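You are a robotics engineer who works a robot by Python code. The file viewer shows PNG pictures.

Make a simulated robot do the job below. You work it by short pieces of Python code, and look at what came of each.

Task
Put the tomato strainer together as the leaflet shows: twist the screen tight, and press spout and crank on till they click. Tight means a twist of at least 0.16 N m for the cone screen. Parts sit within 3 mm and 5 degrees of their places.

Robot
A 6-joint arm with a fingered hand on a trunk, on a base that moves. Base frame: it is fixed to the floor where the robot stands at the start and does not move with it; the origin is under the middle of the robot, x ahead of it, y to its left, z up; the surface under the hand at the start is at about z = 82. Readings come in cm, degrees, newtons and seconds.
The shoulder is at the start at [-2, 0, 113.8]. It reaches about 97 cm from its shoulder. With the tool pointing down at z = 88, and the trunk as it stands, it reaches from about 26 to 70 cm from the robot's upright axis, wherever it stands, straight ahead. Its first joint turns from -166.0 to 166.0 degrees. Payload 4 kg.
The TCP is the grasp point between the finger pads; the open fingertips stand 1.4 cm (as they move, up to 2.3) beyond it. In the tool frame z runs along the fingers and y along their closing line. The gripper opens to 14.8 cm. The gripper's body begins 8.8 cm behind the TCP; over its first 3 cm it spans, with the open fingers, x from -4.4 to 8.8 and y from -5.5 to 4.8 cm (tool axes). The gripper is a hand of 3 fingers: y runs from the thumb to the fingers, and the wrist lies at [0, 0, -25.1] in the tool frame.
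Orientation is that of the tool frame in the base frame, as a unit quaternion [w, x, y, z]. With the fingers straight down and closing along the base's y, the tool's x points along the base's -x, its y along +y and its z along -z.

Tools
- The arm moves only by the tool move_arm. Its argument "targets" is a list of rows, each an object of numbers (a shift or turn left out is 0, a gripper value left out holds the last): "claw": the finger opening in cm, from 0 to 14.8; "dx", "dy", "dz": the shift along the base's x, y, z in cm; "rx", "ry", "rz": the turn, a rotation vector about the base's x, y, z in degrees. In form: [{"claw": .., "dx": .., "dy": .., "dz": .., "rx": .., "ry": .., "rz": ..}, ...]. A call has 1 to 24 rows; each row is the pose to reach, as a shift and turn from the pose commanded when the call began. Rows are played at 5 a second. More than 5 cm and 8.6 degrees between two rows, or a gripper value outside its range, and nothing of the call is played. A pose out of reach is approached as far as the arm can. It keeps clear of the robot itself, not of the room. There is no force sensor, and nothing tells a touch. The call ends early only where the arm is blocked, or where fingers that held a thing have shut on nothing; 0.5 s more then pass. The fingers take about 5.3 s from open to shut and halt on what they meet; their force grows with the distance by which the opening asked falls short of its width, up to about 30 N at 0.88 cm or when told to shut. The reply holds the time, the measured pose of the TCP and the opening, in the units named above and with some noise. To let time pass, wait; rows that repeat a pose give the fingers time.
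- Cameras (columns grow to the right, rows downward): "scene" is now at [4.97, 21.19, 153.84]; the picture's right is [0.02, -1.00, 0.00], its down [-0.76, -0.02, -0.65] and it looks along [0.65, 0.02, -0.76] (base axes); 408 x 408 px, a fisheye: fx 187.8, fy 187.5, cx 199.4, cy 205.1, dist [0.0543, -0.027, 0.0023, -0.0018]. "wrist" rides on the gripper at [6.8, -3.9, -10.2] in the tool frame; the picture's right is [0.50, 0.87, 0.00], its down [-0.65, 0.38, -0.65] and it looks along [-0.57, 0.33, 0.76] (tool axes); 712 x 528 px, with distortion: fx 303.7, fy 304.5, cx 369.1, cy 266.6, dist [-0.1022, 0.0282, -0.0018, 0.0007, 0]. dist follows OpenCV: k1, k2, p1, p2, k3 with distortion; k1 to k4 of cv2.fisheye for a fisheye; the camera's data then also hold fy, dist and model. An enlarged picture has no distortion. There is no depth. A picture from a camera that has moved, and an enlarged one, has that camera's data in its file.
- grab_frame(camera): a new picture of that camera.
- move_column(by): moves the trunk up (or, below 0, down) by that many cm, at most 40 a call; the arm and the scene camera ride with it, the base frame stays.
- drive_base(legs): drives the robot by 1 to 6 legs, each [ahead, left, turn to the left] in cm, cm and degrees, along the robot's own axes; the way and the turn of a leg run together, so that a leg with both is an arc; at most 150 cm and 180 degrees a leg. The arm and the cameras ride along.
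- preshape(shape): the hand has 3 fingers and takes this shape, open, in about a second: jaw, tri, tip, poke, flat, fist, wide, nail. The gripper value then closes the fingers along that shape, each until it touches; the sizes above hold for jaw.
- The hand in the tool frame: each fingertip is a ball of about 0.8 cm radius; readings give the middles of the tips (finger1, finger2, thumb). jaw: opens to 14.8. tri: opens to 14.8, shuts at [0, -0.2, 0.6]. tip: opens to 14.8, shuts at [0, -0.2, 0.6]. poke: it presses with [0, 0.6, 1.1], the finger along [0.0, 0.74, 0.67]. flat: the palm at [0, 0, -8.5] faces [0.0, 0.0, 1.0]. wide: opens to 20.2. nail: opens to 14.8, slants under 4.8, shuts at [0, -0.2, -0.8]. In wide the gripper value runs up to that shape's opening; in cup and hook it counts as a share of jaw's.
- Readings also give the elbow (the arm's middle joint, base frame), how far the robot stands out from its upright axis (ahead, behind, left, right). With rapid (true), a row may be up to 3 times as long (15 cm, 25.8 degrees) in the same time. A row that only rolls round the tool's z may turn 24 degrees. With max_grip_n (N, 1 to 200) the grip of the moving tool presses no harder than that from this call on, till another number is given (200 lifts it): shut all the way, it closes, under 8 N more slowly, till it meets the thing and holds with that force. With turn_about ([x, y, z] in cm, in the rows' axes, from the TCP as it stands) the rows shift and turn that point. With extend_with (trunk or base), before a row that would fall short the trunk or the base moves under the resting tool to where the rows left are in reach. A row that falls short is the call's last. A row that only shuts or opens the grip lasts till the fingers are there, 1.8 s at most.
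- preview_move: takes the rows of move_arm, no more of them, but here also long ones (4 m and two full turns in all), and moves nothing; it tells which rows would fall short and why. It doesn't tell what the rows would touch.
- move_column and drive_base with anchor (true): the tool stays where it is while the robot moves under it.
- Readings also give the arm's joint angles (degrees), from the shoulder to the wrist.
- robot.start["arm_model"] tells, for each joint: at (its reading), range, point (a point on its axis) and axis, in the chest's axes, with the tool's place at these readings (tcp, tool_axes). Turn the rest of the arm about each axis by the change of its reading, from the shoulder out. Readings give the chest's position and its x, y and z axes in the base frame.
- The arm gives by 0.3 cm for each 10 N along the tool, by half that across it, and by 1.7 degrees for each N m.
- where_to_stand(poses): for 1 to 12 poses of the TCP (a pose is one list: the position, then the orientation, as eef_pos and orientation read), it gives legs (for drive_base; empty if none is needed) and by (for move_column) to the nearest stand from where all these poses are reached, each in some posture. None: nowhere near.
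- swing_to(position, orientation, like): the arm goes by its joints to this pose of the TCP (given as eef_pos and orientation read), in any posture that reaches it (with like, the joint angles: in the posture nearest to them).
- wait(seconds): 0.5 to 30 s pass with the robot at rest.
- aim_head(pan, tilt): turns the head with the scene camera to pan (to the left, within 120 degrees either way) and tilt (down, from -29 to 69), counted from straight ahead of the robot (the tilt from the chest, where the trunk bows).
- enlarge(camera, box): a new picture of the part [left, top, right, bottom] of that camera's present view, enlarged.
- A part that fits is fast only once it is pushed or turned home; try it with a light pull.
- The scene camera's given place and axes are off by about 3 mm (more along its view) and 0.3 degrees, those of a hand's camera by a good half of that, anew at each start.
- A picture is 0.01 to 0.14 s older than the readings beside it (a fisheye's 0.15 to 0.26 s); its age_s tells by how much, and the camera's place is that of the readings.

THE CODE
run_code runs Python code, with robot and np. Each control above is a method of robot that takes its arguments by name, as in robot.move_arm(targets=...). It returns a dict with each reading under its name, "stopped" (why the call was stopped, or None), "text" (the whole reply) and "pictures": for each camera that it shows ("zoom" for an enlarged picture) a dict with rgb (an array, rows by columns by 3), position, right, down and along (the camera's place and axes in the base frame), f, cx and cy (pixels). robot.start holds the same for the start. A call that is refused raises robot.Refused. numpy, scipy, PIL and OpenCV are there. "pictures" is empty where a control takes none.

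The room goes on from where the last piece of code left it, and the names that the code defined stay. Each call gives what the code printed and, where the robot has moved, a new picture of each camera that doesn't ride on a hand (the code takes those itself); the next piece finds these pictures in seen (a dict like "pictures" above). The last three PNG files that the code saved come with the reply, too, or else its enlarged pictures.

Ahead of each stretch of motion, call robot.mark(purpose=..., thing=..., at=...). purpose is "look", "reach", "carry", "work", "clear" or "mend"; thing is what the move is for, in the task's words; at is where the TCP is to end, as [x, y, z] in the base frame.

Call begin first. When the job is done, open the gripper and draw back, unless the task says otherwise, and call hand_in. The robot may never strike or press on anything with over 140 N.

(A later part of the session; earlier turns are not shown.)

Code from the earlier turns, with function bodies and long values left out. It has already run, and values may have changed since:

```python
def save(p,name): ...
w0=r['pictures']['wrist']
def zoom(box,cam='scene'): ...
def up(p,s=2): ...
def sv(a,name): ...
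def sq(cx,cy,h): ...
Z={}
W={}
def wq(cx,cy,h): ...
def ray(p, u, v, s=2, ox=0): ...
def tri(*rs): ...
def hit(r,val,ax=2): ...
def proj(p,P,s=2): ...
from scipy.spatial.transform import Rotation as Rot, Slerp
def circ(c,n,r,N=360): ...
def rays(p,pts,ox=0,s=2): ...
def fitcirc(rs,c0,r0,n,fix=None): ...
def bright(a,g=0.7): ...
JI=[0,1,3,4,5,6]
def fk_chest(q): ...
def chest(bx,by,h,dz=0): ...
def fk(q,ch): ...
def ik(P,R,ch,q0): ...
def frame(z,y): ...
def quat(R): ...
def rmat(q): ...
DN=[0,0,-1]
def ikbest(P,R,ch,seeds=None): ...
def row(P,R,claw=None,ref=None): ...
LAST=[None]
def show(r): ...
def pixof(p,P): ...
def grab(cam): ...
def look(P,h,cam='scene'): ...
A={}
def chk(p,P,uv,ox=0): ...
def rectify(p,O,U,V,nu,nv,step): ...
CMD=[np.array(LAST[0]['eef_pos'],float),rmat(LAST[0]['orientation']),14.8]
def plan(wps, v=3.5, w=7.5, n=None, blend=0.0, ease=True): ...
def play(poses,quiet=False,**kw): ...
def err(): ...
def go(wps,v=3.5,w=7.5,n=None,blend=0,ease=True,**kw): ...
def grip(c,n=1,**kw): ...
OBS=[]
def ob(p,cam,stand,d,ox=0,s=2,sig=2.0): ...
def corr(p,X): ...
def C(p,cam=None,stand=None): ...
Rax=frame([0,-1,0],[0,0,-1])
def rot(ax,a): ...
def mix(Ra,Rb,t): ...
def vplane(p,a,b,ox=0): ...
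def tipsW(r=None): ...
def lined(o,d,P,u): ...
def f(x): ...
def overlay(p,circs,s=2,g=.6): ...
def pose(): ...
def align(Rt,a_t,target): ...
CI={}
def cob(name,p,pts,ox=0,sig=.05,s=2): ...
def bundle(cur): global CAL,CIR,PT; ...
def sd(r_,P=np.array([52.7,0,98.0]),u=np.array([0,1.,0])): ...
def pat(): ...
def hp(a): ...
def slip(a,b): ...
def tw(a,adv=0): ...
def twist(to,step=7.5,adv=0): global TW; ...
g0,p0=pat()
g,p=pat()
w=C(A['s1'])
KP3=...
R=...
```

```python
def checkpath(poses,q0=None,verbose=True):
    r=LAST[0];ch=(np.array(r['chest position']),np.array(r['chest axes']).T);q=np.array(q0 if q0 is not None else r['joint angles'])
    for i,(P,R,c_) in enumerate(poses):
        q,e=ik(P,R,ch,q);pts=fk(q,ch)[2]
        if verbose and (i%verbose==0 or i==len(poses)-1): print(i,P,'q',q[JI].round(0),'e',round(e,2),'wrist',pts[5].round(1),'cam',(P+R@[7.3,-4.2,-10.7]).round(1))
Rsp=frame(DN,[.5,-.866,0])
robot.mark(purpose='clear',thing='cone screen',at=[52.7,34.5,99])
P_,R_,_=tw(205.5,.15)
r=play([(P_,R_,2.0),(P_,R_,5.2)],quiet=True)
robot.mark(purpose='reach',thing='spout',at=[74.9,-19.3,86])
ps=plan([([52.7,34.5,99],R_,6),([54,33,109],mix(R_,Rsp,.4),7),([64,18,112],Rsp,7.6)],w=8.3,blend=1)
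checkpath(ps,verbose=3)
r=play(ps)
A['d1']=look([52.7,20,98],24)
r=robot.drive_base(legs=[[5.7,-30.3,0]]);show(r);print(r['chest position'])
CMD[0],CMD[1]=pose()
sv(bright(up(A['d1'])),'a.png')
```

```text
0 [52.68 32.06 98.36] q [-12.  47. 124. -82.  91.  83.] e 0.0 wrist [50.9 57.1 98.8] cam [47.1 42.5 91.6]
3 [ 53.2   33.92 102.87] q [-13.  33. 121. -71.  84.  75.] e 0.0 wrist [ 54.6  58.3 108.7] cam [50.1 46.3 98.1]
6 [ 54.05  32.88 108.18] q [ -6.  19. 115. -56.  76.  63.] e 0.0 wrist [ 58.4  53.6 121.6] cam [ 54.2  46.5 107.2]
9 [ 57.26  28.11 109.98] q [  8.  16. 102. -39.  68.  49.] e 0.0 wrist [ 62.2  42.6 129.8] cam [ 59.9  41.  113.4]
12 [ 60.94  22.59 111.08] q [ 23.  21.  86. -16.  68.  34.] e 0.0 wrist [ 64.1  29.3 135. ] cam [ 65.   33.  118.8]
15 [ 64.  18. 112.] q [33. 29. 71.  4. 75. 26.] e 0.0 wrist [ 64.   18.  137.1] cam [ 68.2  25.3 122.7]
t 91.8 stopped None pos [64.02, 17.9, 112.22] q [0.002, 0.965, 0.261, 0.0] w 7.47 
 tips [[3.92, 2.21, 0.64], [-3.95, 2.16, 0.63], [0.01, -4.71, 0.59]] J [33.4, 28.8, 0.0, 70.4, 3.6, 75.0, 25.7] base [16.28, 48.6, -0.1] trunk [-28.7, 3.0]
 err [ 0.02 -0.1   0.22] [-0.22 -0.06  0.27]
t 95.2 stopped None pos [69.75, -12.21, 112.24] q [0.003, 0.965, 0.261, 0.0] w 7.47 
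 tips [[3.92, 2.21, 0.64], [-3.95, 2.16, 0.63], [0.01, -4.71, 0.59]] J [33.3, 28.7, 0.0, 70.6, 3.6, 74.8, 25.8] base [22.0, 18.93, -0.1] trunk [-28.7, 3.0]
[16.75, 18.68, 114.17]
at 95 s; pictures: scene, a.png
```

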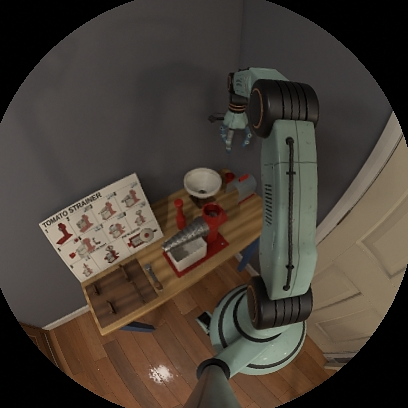

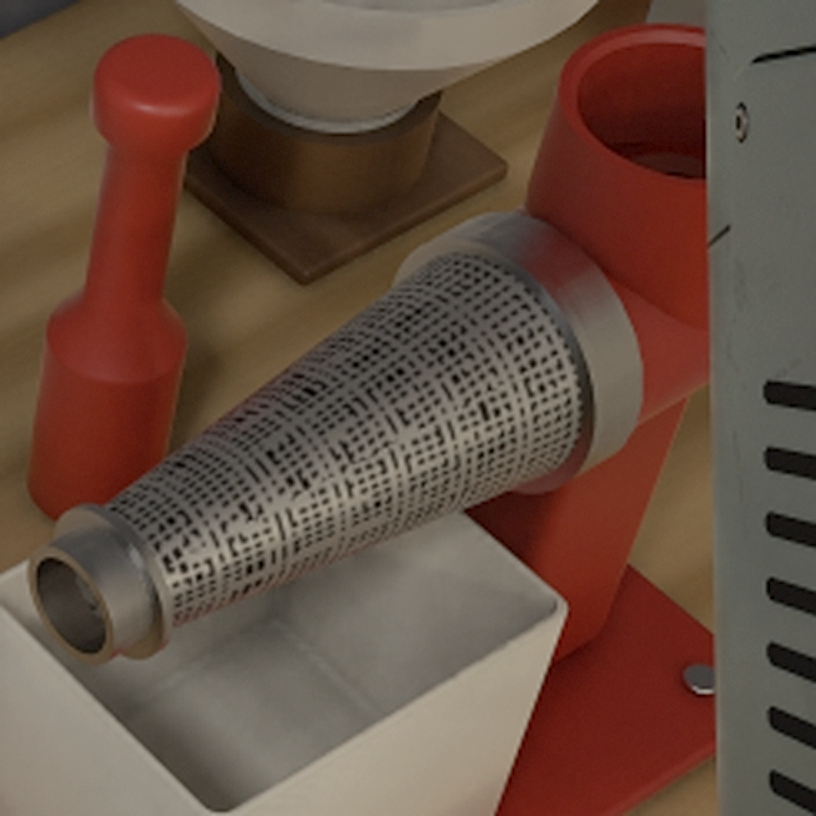

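```python
for p in A.values(): C(p)
STAND=2;B={}
B['body']=look([52.7,17,93],38);B['right']=look([70,-10,90],32);B['crank']=look([52,37,85],22);B['w']=grab('wrist');B['wsp']=look([69,-19,87],110,'wrist')
sv(bright(np.hstack([up(B['body']),up(B['right'])])),'a.png');sv(bright(up(B['w'])),'b.png');sv(bright(up(B['wsp'])),'c.png')
```

```text
at 95 s; pictures: a.png, b.png, c.png
```

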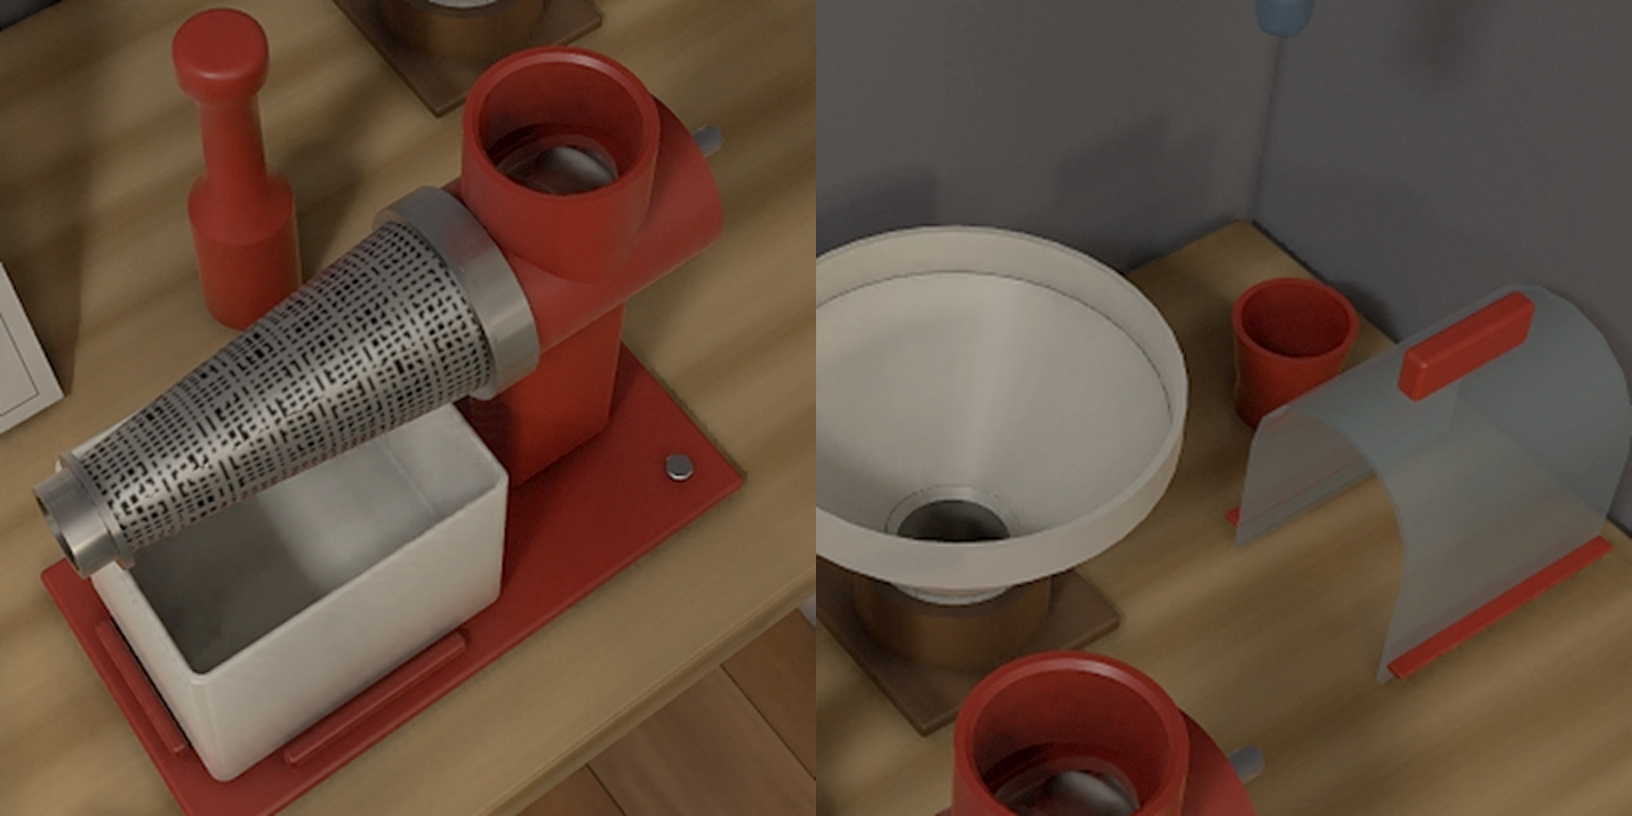

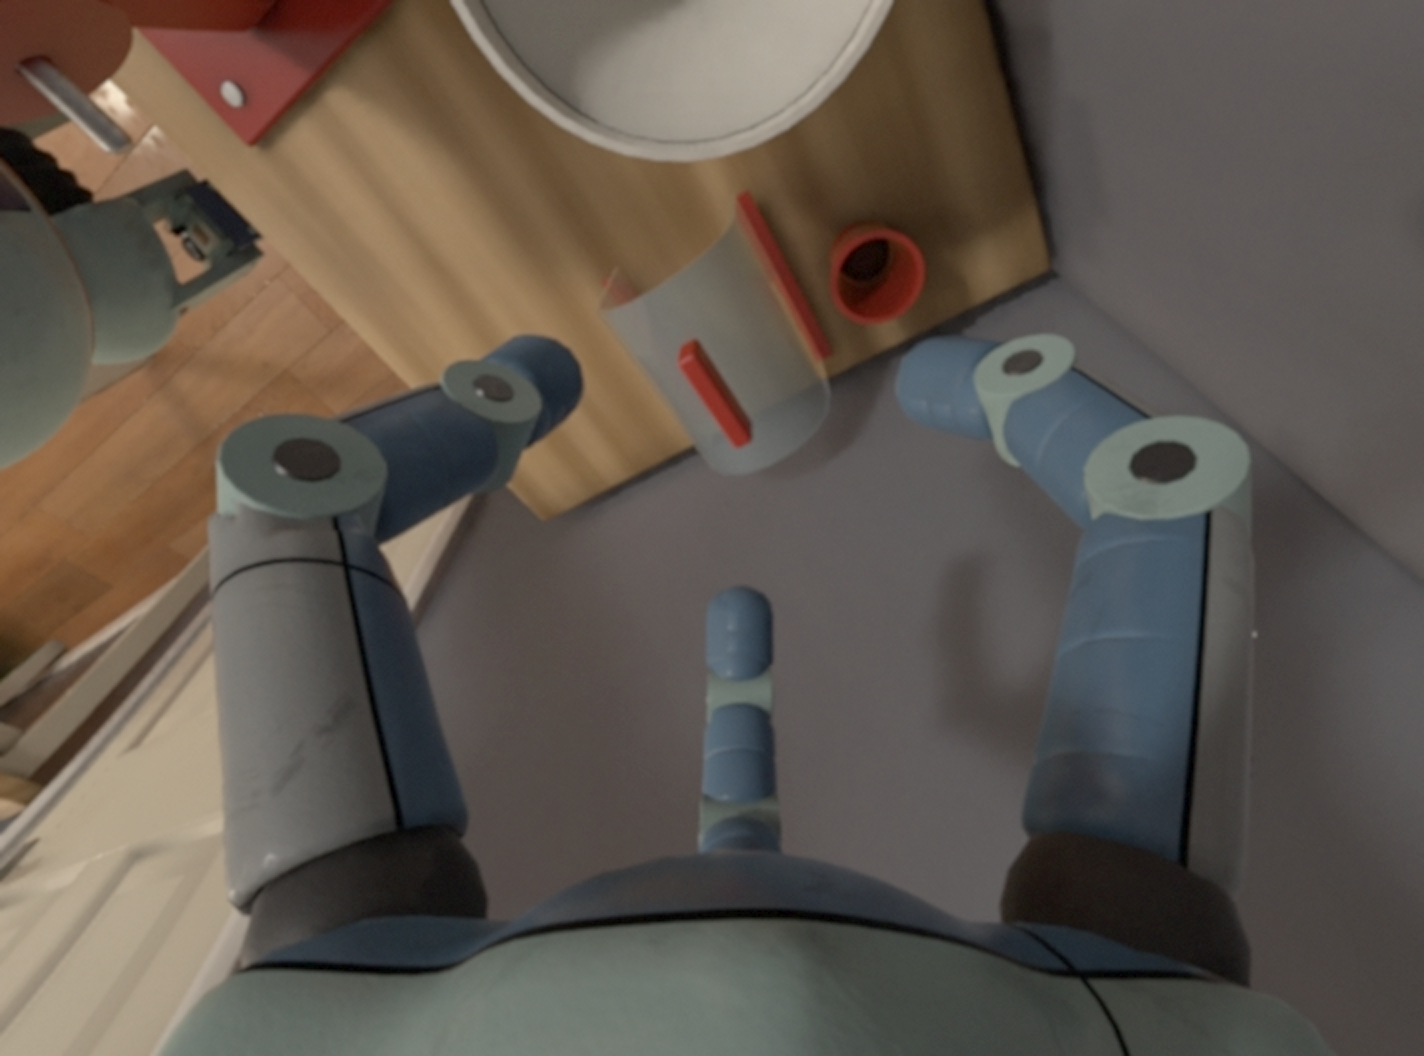

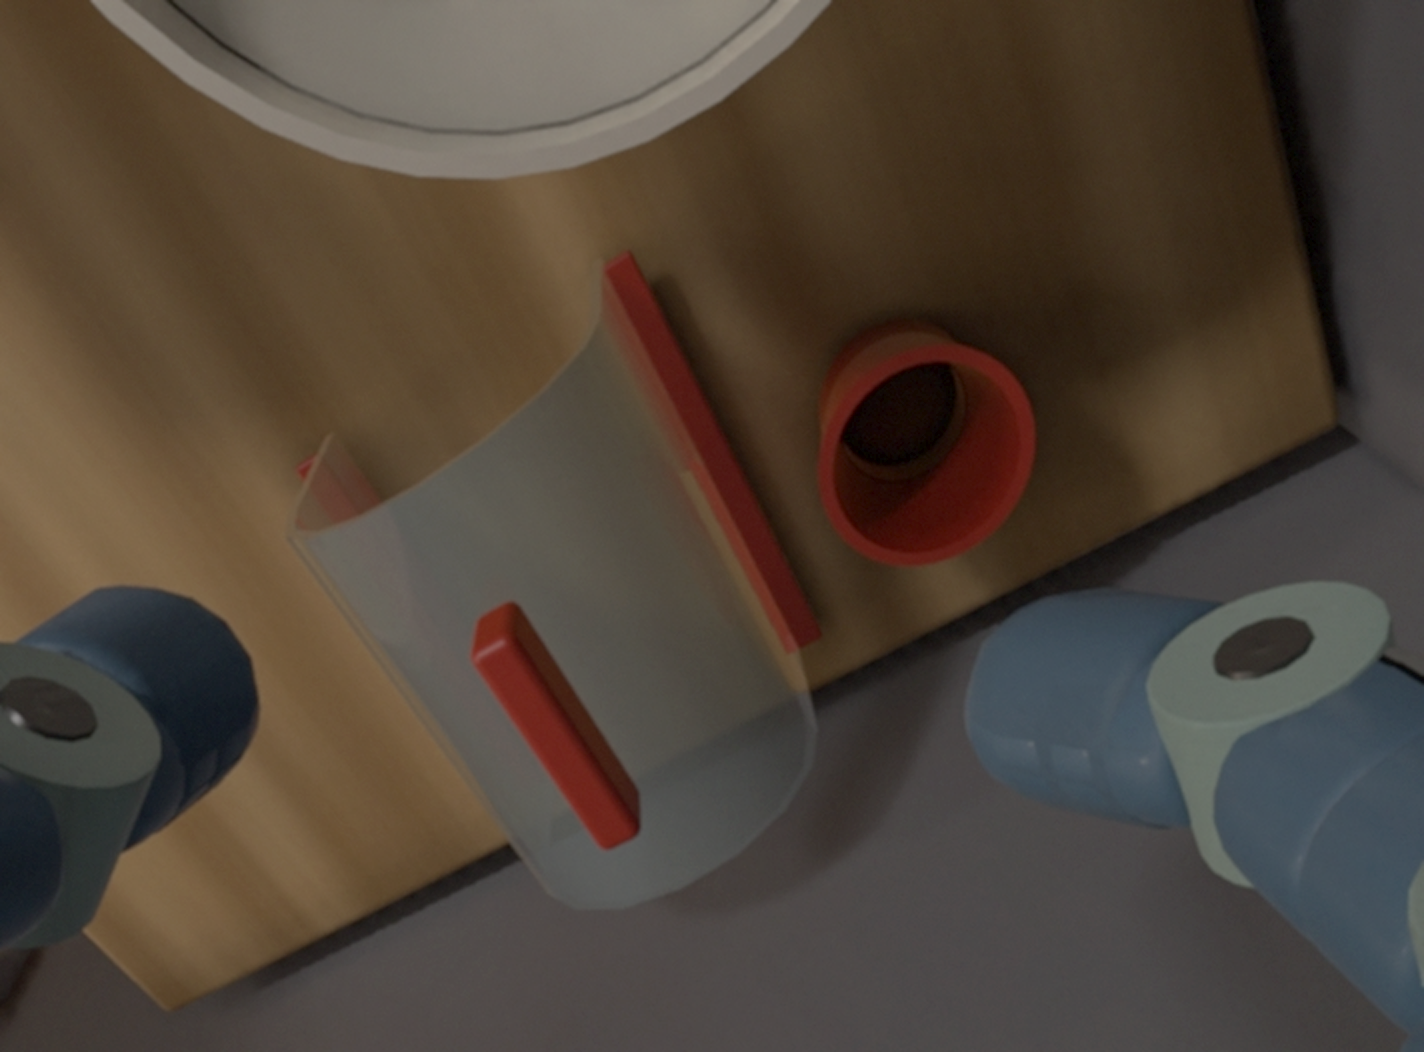

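```python
B['wsh']=zoom(wq(82,60,60),'wrist')
ob(B['body'],'s',2,dict(bolt=(679,465),pNR=(742,481),pFL=(42,576),leafBR=(62,396),hsL=(439,110),hsR=(600,17),pl=(220,43),tNR=(505,477),tNL=(197,678)))
ob(B['right'],'s',2,dict(hsL=(923,727),hsR=(1120,618),gL=(1412,357),gR=(1524,299),tabFR=(1247,222)),ox=816)
ob(B['w'],'w',2,dict(bolt=(232,95),pNR=(251,144)),sig=1.5)
ob(B['wsp'],'w',2,dict(gL=(492,647),gR=(620,843),tabFR=(1336,425)),sig=3)
ob(W['right'],'w',0,dict(tabFR=(470,945)),sig=4);ob(Z['right'],'s',0,dict(tabFR=(1288,202)),ox=816)
OBS[:]=[o for o in OBS if not(o[0]=='pNL' and o[1] is A['a8z'])]
CI['spout']=([75,-19.3,86.9,2.74],[0,0,1]);CI['hop']=([73.8,-.5,95,8.5],[0,0,1]);CI['nose']=([52.7,30.6,98,1.63],[0,1,0])
cob('spout',B['wsp'],[(819,470),(838,400),(885,357),(945,344),(1005,368),(1036,430),(1015,505),(970,550),(910,567),(845,540)])
cob('spout',B['right'],[(1232,315),(1250,287),(1292,277),(1335,290),(1358,322),(1340,352),(1300,362),(1255,347)],ox=816)
cob('spout',A['a1g'],[(1110,330),(1150,320),(1200,334),(1227,365),(1205,392),(1165,398),(1125,388)],ox=816,sig=.1)
cob('throat',B['body'],[(464,115),(490,68),(555,46),(625,67),(659,125),(630,182),(565,203),(495,178)])
cob('hop',B['wsp'],[(92,0),(230,110),(345,160),(480,179),(640,145),(800,35)],sig=.1)
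cob('hop',B['right'],[(850,243),(960,224),(1080,250),(1165,320),(1188,385),(1150,475),(1060,528),(950,542),(850,520)],ox=816,sig=.1)
cob('hop',Z['hop'],[(150,255),(190,182),(280,141),(450,142),(550,175),(640,252),(670,330),(640,418),(540,470),(420,481),(320,462)],sig=.15)
cob('nose',A['d1'],[(27,580),(35,550),(58,543),(90,570),(113,620),(108,655),(88,662),(55,640)])
cob('nose',B['body'],[(33,490),(48,503),(72,545),(86,577),(50,535)])
bundle(2)
print('corner',tri(*(vplane(C(A['a1g']),(1148,5),(1071,285),816)+vplane(C(B['right']),(1280,45),(1255,215),816)+vplane(C(Z['corner']),(312,330),(150,665))+vplane(C(W['right']),(440,915),(260,1040))+vplane(C(B['w']),(1062,282),(1410,570))+vplane(C(B['wsp']),(1360,445),(1420,495)))))
sv(bright(up(B['wsh'])),'a.png');sv(bright(up(B['crank'],3)),'b.png')
```

```text
{'s': array([-0.14,  0.15, -0.92,  0.19,  0.16,  0.02]), 'w': array([ 0.04,  0.05, -0.07,  0.16, -0.28, -0.1 ]), 0: array([ 0.13, -0.03, -0.02]), 1: array([ 0.05, -0.05, -0.11])} rms 0.9905704524886237
  circ collar s [-0.03  0.03  0.04  0.13  0.15  0.14  0.19  0.06  0.07  0.  ]
  circ collar w [-0.02 -0.08 -0.13 -0.13 -0.05]
  circ barrel w [ 0.05  0.   -0.01 -0.11 -0.18 -0.24]
  circ barrel w [ 0.12  0.18  0.09 -0.08 -0.04 -0.09 -0.15 -0.32]
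  circ r4 s [ 0.09  0.12  0.02 -0.02  0.01  0.03  0.03  0.01  0.02]
  circ hop s [-0.09 -0.04 -0.03 -0.06  0.02 -0.01 -0.09 -0.16 -0.24]
  circ hop s [ 0.09  0.23  0.13  0.04  0.1  -0.01  0.01  0.24  0.22  0.28  0.34]
  big hsR s 0 [-3.06  0.16]
  big pNR w 1 [0.44 2.48]
  big shaft w 1 [2.08 0.18]
  big bolt w 1 [ 2.12 -0.09]
  big hub w 1 [-2.21  2.57]
  big tNR w 1 [-3.16  2.24]
  big tNL w 1 [0.9  4.17]
  big tFL w 1 [0.38 4.59]
  big tNL w 1 [0.81 2.51]
  big pFL w 1 [-0.31  5.14]
  big tNR s 1 [1.25 2.32]
  big tabFR s 2 [-1.41 -2.07]
{'armend': [45.69, 38.34, 82.47], 'bFL': [62.28, 66.66, 82.98], 'bNL': [43.46, 66.52, 83.03], 'bNR': [43.74, 40.72, 82.7], 'bolt': [48.03, 6.94, 83.2], 'gL': [65.0, -15.4, 94.75], 'gR': [64.99, -21.12, 94.73], 'hsL': [68.67, 4.38, 82.73], 'hsR': [68.61, -5.35, 82.89], 'hub': [56.24, 38.24, 84.57], 'leafBL': [65.51, 67.71, 82.61], 'leafBR': [65.59, 25.79, 82.63], 'leafTR': [80.41, 25.78, 108.72], 'pFL': [59.09, 30.28, 82.59], 'pFR': [59.1, 5.02, 82.67], 'pNL': [46.19, 30.25, 82.53], 'pNR': [46.26, 5.08, 82.75], 'pl': [65.6, 16.45, 99.37], 'shaft': [58.09, 40.76, 87.35], 'tFL': [57.57, 28.53, 92.86], 'tFR': [57.57, 16.13, 92.71], 'tNL': [47.99, 28.62, 92.88], 'tNR': [47.95, 16.18, 92.82], 'tabFR': [85.45, -26.3, 81.94]}
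{'ae8': array([52.65, 22.4 , 97.89,  2.67]), 'barrel': array([52.68, 14.25, 98.08,  3.27]), 'collar': array([52.65, 15.64, 98.02,  2.96]), 'hop': array([73.75, -0.66, 95.05,  8.47]), 'm4': array([53.06, 30.79, 98.12,  3.65]), 'nose': array([52.67, 30.48, 98.11,  1.67]), 'r4': array([53.02, 32.58, 98.13,  3.63]), 'spout': array([ 74.86, -19.46,  87.05,   2.69]), 'throat': array([ 52.61,  10.96, 104.61,   3.15])}
corner (array([ 86.07, -27.55,   0.  ]), 0.22)
at 95 s; pictures: a.png, b.png
```

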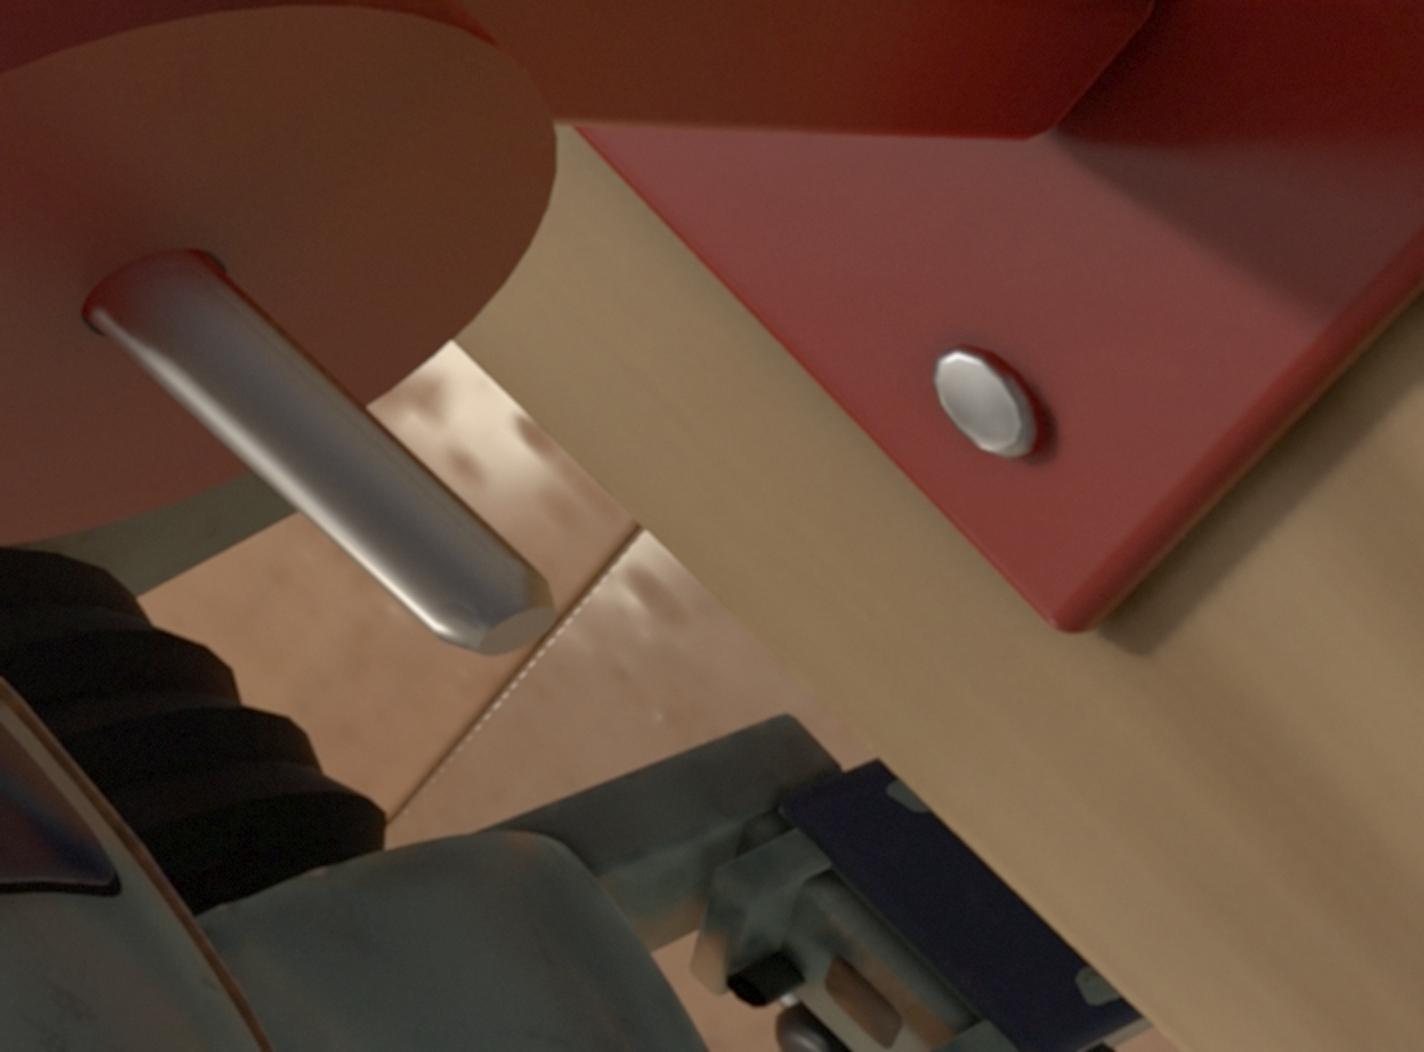

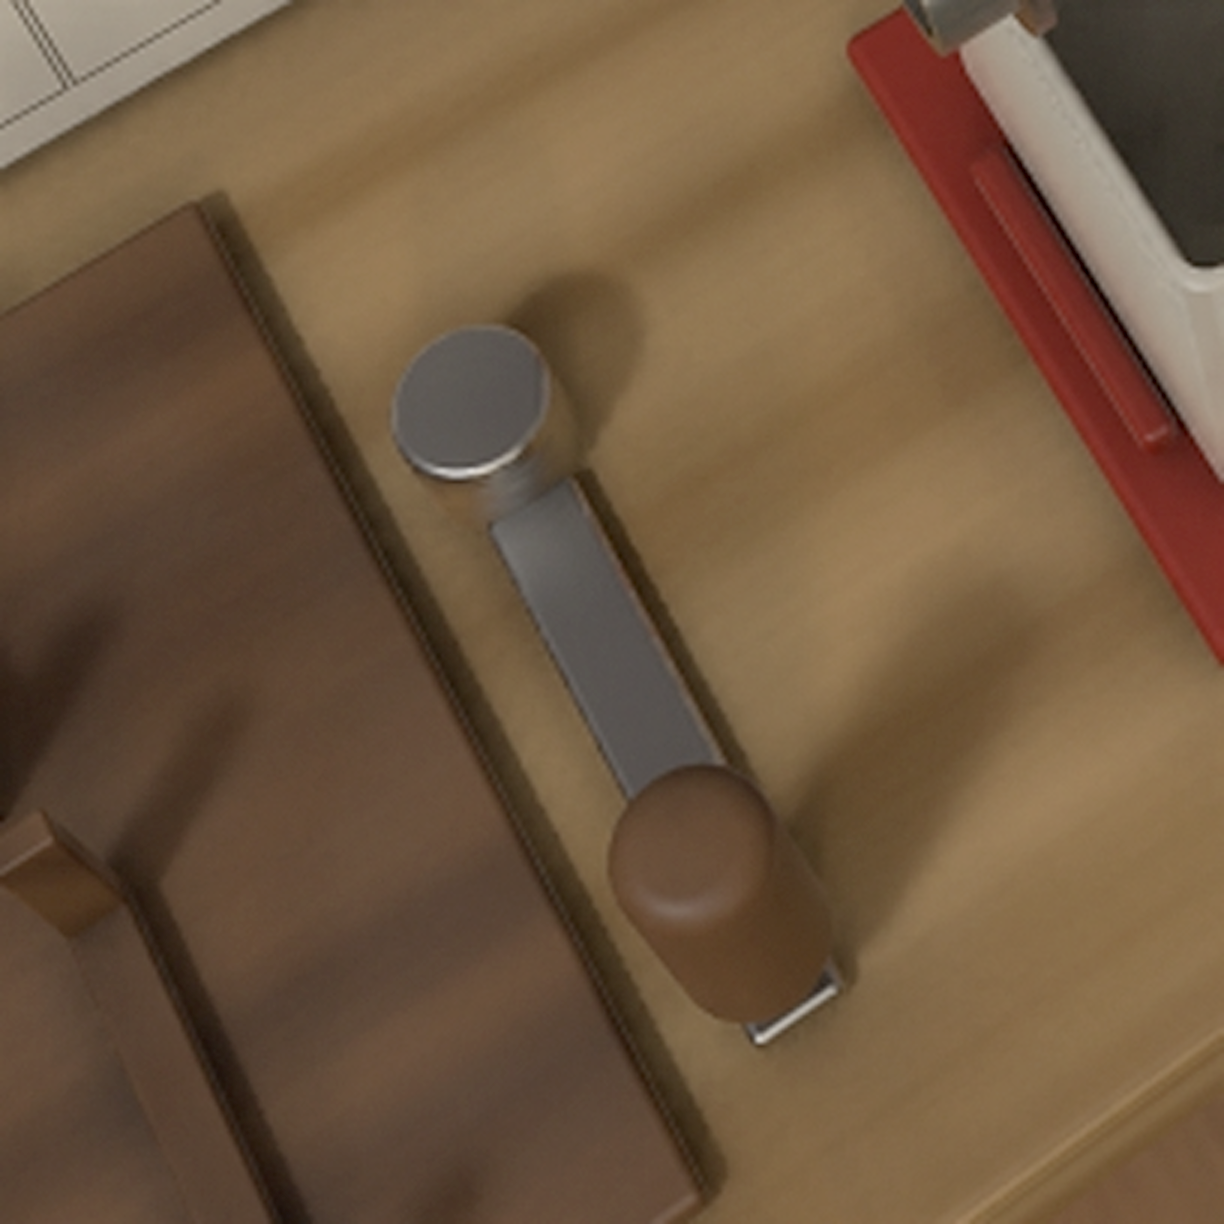

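```python
w=C(B['wsh']);s=C(B['body']);s2=C(B['right']);k=C(B['crank'])
print('shaft end',tri(ray(w,517,631),ray(s,716,135),ray(s2,1258,758,ox=816)))
print('root',hit(ray(w,155,294),98.05),'back',fitcirc(rays(w,[(100,38),(300,5),(480,40),(557,150),(520,270),(420,370),(200,492),(30,542)])+rays(s,[(665,105),(700,150),(722,210)]),[52.7,6.2,98],3.27,[0,1,0]))
print('bolt check',proj(w,PT['bolt']))
print('hub',fitcirc(rays(k,[(391,410),(415,350),(480,323),(535,345),(552,390),(525,450),(460,480),(410,462)],s=3),[56.2,38.3,84.65],1.2,[0,0,1],fix=[2]),'end',hit(ray(k,758,1040,s=3),82.5),hit(ray(k,836,988,s=3),82.5),'bar',hit(ray(k,489,527,s=3),82.5),hit(ray(k,575,478,s=3),82.5),'board',hit(ray(k,200,205,s=3),82.7),hit(ray(k,702,1198,s=3),82.7))
print('handle',tri(ray(k,691,842,s=3),ray(C(W['left']),716,305),ray(C(A['t4']),1203,316)))
print('spout bottom',fitcirc(rays(C(B['wsp']),[(825,385),(850,343),(905,321),(945,330)])+rays(s2,[(1235,400),(1250,424)],ox=816),[74.86,-19.46,82],2.1,[0,0,1],fix=[2]))
```

```text
shaft end (array([52.57,  3.38, 97.97]), 0.06)
root [52.68  5.97 98.05] back (array([52.65,  5.98, 98.03,  3.37]), 0.017)
bolt check [[979.62 409.27]]
hub (array([56.13, 38.38, 84.65,  1.29]), 0.044) end [45.54 39.04 82.5 ] [45.51 37.72 82.5 ] bar [55.01 39.1  82.5 ] [54.92 37.6  82.5 ] board [62.77 40.82 82.7 ] [44.02 40.71 82.7 ]
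handle (array([46.47, 38.32, 89.26]), 0.08)
spout bottom (array([ 74.87, -19.65,  82.  ,   2.18]), 0.041)
at 95 s; pictures: none, as the robot has not moved
```

```python
ps=plan([([74.87,-19.5,97],Rsp,7),([74.87,-19.52,90],Rsp,6.6)],v=3,blend=1)
ps+=[(np.array([74.87,-19.52,z_]),Rsp,6.6) for z_ in (88.5,87.2,86.2,85.6)]
ps+=[(ps[-1][0],Rsp,0.0)]
r=play(ps);print(tipsW())
B['p1']=zoom(wq(369,200,130),'wrist');B['p1s']=look([72,-17,88],22)
sv(bright(up(B['p1'])),'a.png');sv(bright(up(B['p1s'])),'b.png')
```

```text
t 99.8 stopped None pos [74.99, -19.55, 85.66] q [0.001, 0.967, 0.256, -0.002] w 4.27 
 tips [[2.57, 1.58, 0.46], [-2.38, 1.32, 0.51], [-0.02, -2.5, 0.5]] J [34.8, 60.3, 0.0, 56.0, 4.2, 58.3, 23.5] base [22.01, 18.91, -0.1] trunk [-28.7, 3.0]
 err [ 0.12 -0.03  0.06] [-0.17  0.19 -0.34]
[[ 78.   -19.65  85.19]
 [ 73.57 -21.88  85.16]
 [ 73.73 -17.39  85.16]]
at 100 s; pictures: scene, a.png, b.png
```

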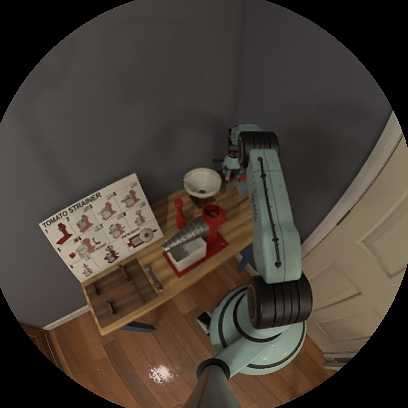

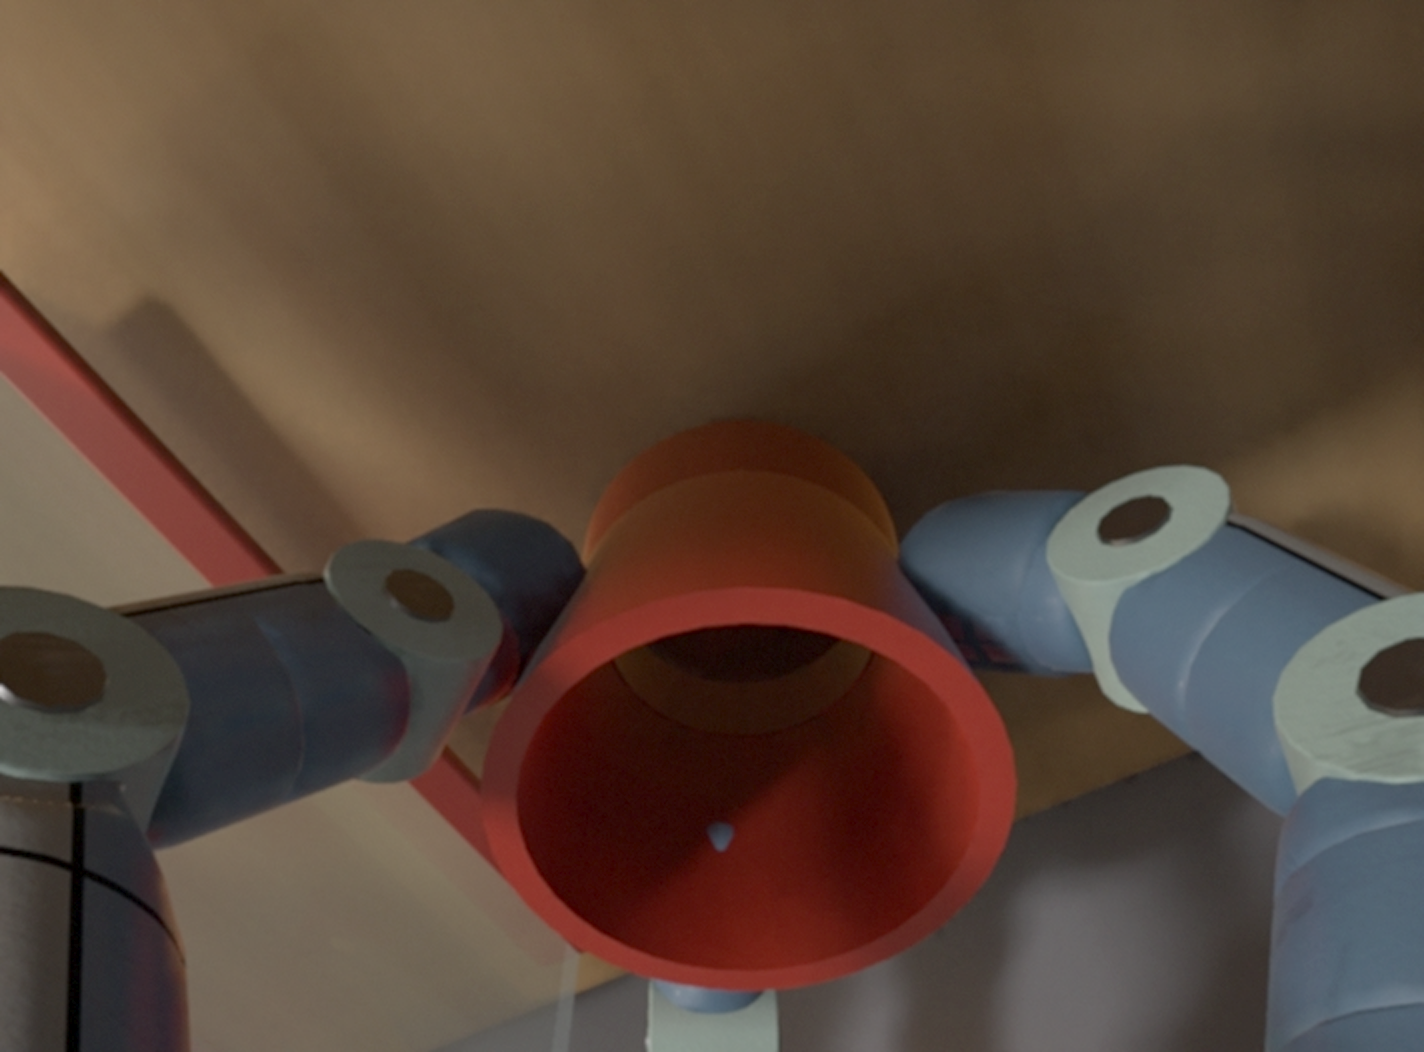

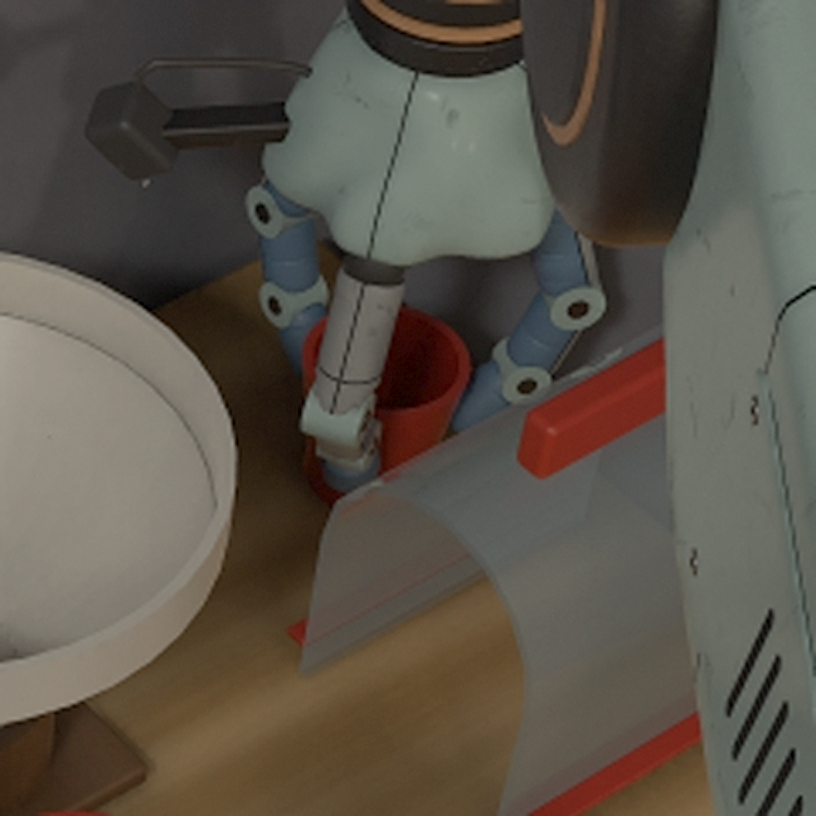

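```python
Rsm=Rax@rot('z',20)
print(np.degrees(Rot.from_matrix(Rsm@Rsp.T).magnitude()))
ps=plan([([75,-19.4,95],Rsp),([72,-14,106],mix(Rsp,Rsm,.08)),([61,12,112],mix(Rsp,Rsm,.5)),([53.5,35,105],mix(Rsp,Rsm,.9)),([52.7,35.4,98.1],Rsm)],v=3.8,w=8.2,blend=1.2)
checkpath(ps,verbose=2)
print(robot.preview_move(targets=[row(*p) for p in ps[1::2]]+[row(*ps[-1])])['text'])
```

```text
145.22407459460612
0 [ 74.9  -19.5   87.44] q [35. 59. 56.  5. 60. 23.] e 0.0 wrist [ 74.9 -19.5 112.5] cam [ 79.1 -12.2  98.1]
2 [ 74.71 -18.93  94.67] q [35. 52. 57.  4. 66. 23.] e 0.0 wrist [ 75.  -18.8 119.7] cam [ 79.  -11.5 105.3]
4 [ 73.29 -16.33 101.26] q [32. 45. 60. -1. 72. 23.] e 0.0 wrist [ 75.2 -15.3 126.2] cam [ 77.7  -8.3 111.3]
6 [ 71.2  -12.05 106.11] q [28. 38. 65. -7. 78. 23.] e 0.0 wrist [ 75.7  -9.4 130.6] cam [ 75.8  -3.  115.2]
8 [ 68.45  -5.62 107.93] q [ 19.  32.  74. -17.  82.  24.] e 0.0 wrist [ 76.4   0.1 131. ] cam [ 72.8   4.9 115.5]
10 [ 65.64   1.02 109.47] q [  9.  28.  82. -25.  87.  25.] e 0.0 wrist [ 76.3  10.3 130.2] cam [ 69.1  12.8 115.3]
12 [ 62.84   7.66 111.  ] q [ -2.  26.  88. -30.  94.  25.] e 0.0 wrist [ 74.9  20.7 128.7] cam [ 65.   20.4 115.3]
14 [ 60.32  14.17 111.21] q [-13.  27.  92. -34. 101.  25.] e 0.0 wrist [ 72.6  30.8 125.3] cam [ 60.8  27.5 114.1]
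16 [ 58.23  20.48 109.42] q [-24.  32.  94. -36. 106.  24.] e 0.0 wrist [ 69.4  40.4 119.8] cam [ 56.6  33.9 111.3]
18 [ 56.18  26.78 107.5 ] q [-34.  39.  94. -37. 110.  21.] e 0.0 wrist [ 64.9  49.3 114.1] cam [ 52.4  39.8 108.7]
20 [ 54.19  32.79 105.33] q [-44.  47.  92. -38. 115.  14.] e 0.0 wrist [ 59.5  57.1 108.6] cam [ 48.2  45.  106.4]
22 [52.91 35.29 99.93] q [-49.  56.  92. -42. 113.   8.] e 0.0 wrist [ 54.   60.3 100.5] cam [ 45.   46.3 101.2]
23 [52.7 35.4 98.1] q [-50.  58.  92. -44. 112.   7.] e 0.0 wrist [52.7 60.5 98.1] cam [44.4 46.1 99.5]
every row is in reach
fingertips at the last pose, as now bent (base frame): [[50.9, 34.9, 95.6], [55.5, 34.9, 97.6], [51.9, 34.9, 100.4]]
at 100 s; pictures: scene
```

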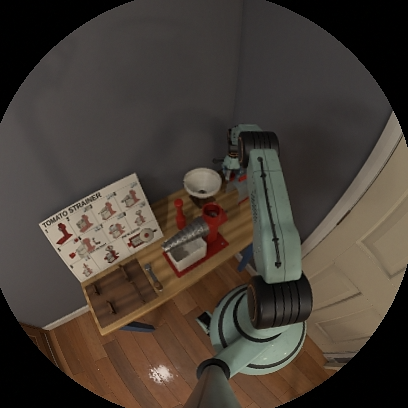

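```python
robot.mark(purpose='carry',thing='spout',at=[52.7,34.2,98.1])
Pg,Rg=pose()
ps=plan([([75,-19.4,95],Rsp),([72,-14,106],mix(Rsp,Rsm,.08)),([61,12,112],mix(Rsp,Rsm,.48)),([53.5,35,105.5],mix(Rsp,Rsm,.86)),([52.7,35.3,98.2],Rsm)],v=3.9,w=8.2,blend=1.2)
print(len(ps))
r=play(ps)
B['p2']=zoom(wq(369,200,110),'wrist');B['p2s']=look([52.7,31,98],18)
sv(bright(up(B['p2'])),'a.png');sv(bright(up(B['p2s'])),'b.png')
```

```text
24
t 105.0 stopped None pos [52.86, 35.14, 98.14] q [-0.125, -0.122, -0.695, 0.697] w 4.26 
 tips [[2.57, 1.58, 0.46], [-2.34, 1.42, 0.55], [-0.02, -2.5, 0.5]] J [-50.2, 58.3, 0.0, 92.3, -43.8, 112.4, 7.1] base [22.01, 18.91, -0.1] trunk [-28.7, 3.0]
 err [ 0.16 -0.16 -0.06] [-0.2  -0.12  0.21]
at 105 s; pictures: scene, a.png, b.png
```

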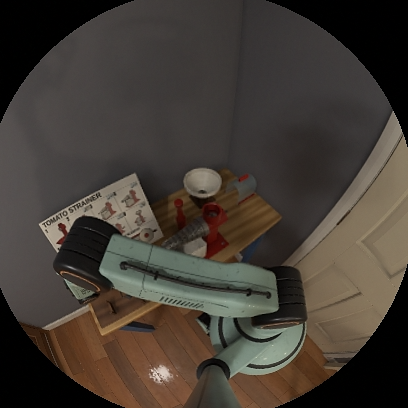

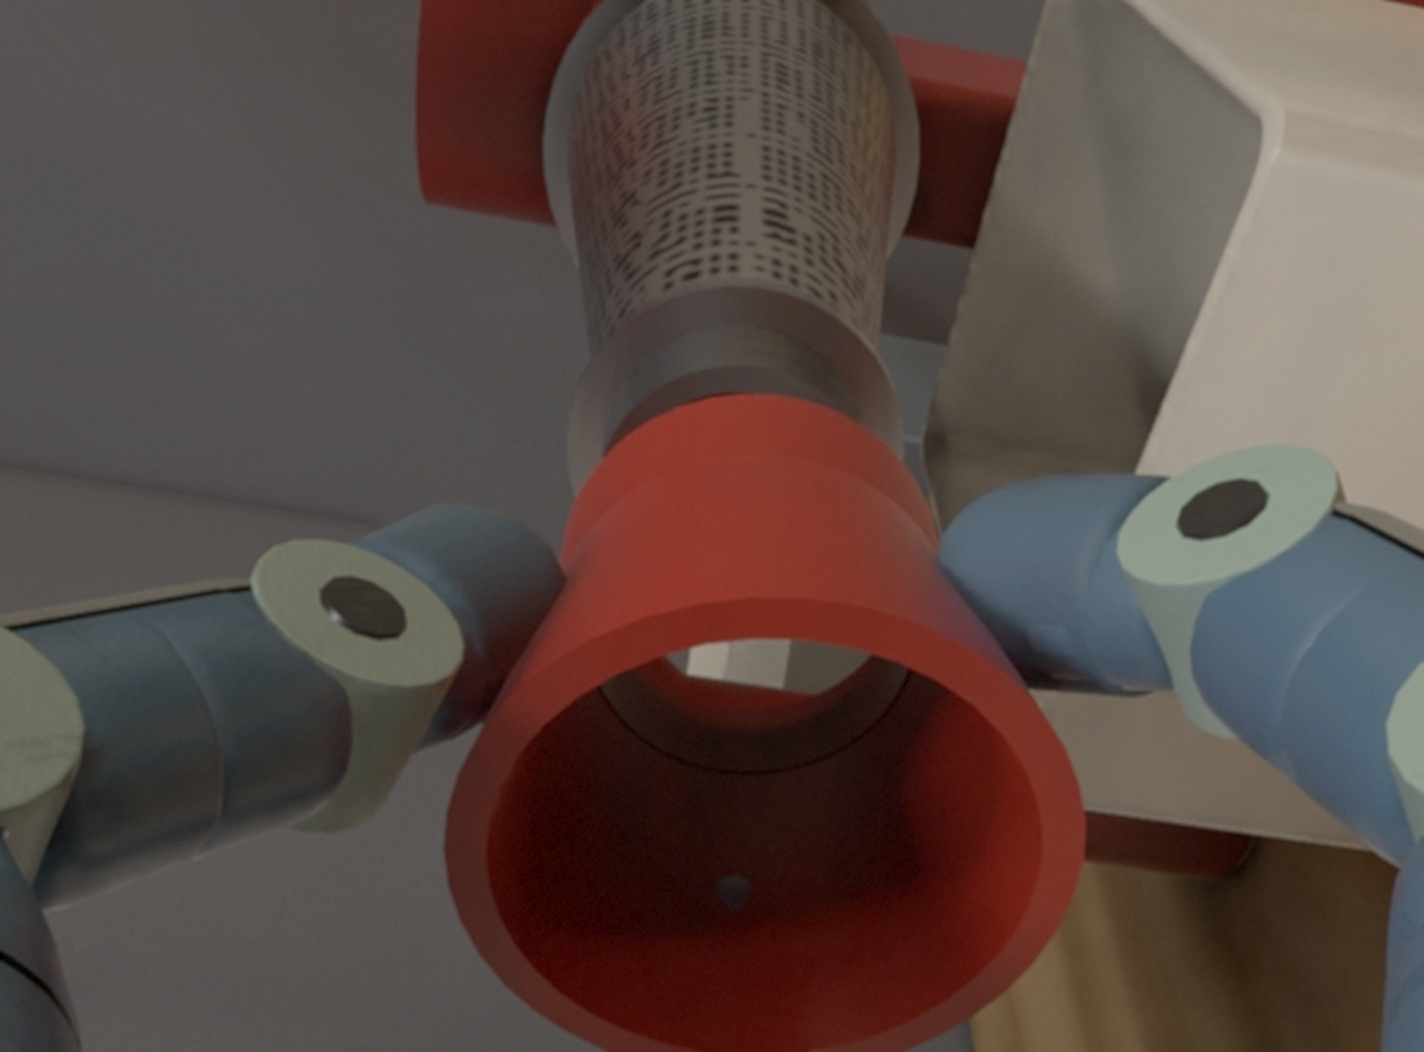

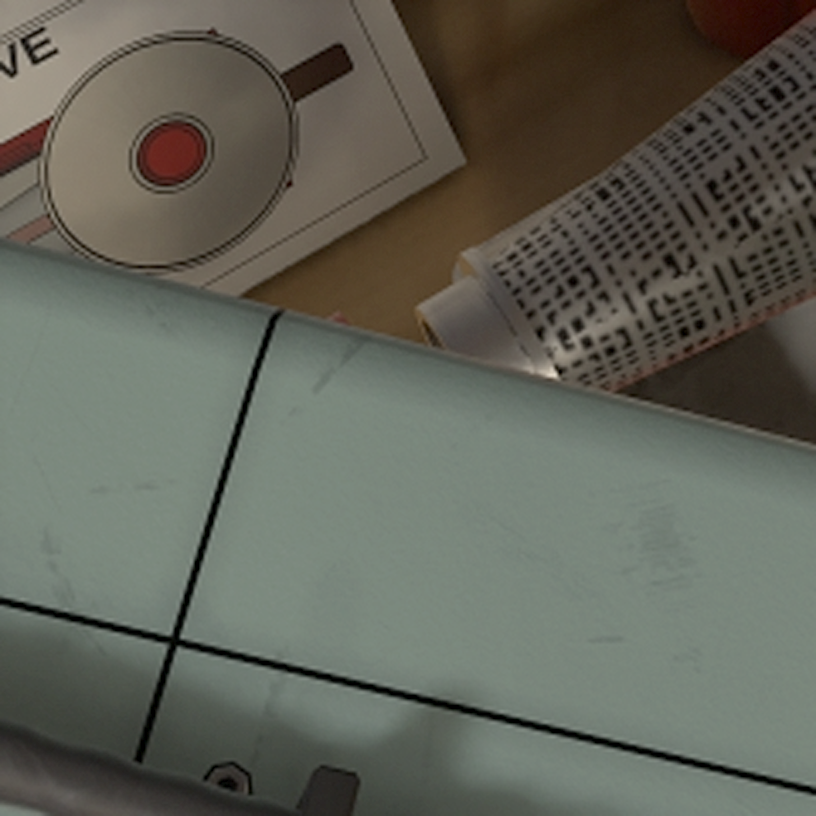

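```python
p1=C(B['p1']);p2=C(B['p2']);Pt,Rt=pose()
b=fitcirc(rays(p1,[(590,520),(620,470),(680,430),(745,419),(810,432),(865,475),(892,520)]),[75,-19.5,81.95],2.15,[0,0,1],fix=[2]);print('bottom on table',b,Rg.T@(b[0][:3]-Pg))
t=fitcirc(rays(p1,[(482,795),(520,685),(620,612),(750,587),(880,612),(980,685),(1016,790),(965,905),(860,972),(750,990),(630,970),(530,905)]),[75,-19.5,86.95],2.7,[0,0,1],fix=[2]);print('top on table',t,Rg.T@(t[0][:3]-Pg))
print('now',Pt+Rt@Rg.T@(b[0][:3]-Pg),Pt+Rt@Rg.T@(t[0][:3]-Pg))
print('bottom',fitcirc(rays(p2,[(568,520),(605,455),(675,408),(752,393),(830,410),(900,460),(934,520)]),[52.7,31.43,98],2.15,[0,1,0],fix=[1]))
print('top',fitcirc(rays(p2,[(445,845),(490,715),(610,628),(765,597),(920,628),(1040,715),(1087,840),(1025,980),(900,1045),(620,1045),(505,980)]),[52.7,36.43,98],2.15,[0,1,0],fix=[1]))
print('flange',fitcirc(rays(p2,[(567,440),(590,365),(650,309),(735,287),(820,309),(880,365),(903,440)]),[52.7,29.2,98],2.1,[0,1,0],fix=[1]))
print('nose',fitcirc(rays(p2,[(610,440),(660,388),(735,366),(810,386),(850,415)]),[52.7,30.48,98],1.63,[0,1,0],fix=[1]))
print('ring',fitcirc(rays(p2,[(543,160),(560,70),(600,5),(870,5),(905,70),(920,155),(570,255),(895,250)]),[52.7,16.0,98],3.63,[0,1,0],fix=[1]))
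```

```text
bottom on table (array([ 74.99, -19.92,  81.95,   2.13]), 0.017) [-0.17  0.32  3.71]
top on table (array([ 74.99, -20.  ,  86.95,   2.76]), 0.015) [-0.23  0.39 -1.29]
now [53.14 31.43 97.91] [53.2  36.43 97.85]
bottom (array([52.72, 31.43, 97.84,  2.15]), 0.01)
top (array([52.77, 36.43, 97.76,  2.74]), 0.059)
flange (array([52.36, 29.2 , 98.07,  2.09]), 0.005)
nose (array([52.37, 30.48, 98.04,  1.68]), 0.015)
ring (array([52.38, 16.  , 98.09,  3.7 ]), 0.041)
at 105 s; pictures: none, as the robot has not moved
```

```python
def campose(p):
    M=np.stack([p['right'],p['down'],p['along']],1);M0=np.stack([w0['right'],w0['down'],w0['along']],1);R0=rmat(robot.start['orientation'])
    Mt=R0.T@M0;ct=R0.T@(w0['position']-np.array(robot.start['eef_pos']));R=Rot.from_matrix(M@Mt.T).as_matrix();return p['position']-R@ct,R
for nme,p in [('p1',B['p1']),('p2',B['p2']),('now',grab('wrist')),('now',grab('wrist'))]:
    P_,R_=campose(p);print(nme,P_,np.degrees(Rot.from_matrix(R_@(Rsp if nme=='p1' else Rsm).T).as_rotvec()),p['age_s'])
B['p3']=zoom(wq(369,200,130),'wrist')
sv(bright(up(B['p3'])),'a.png')
```

```text
p1 [ 74.64 -19.66  85.61] [ 0.04  0.27 -0.29] 0.016
p2 [52.72 35.11 98.33] [-0.41 -0.23 -0.14] 0.031
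now [52.72 35.11 98.33] [-0.41 -0.23 -0.14] 0.031
now [52.72 35.11 98.33] [-0.41 -0.23 -0.14] 0.031
at 105 s; pictures: a.png
```

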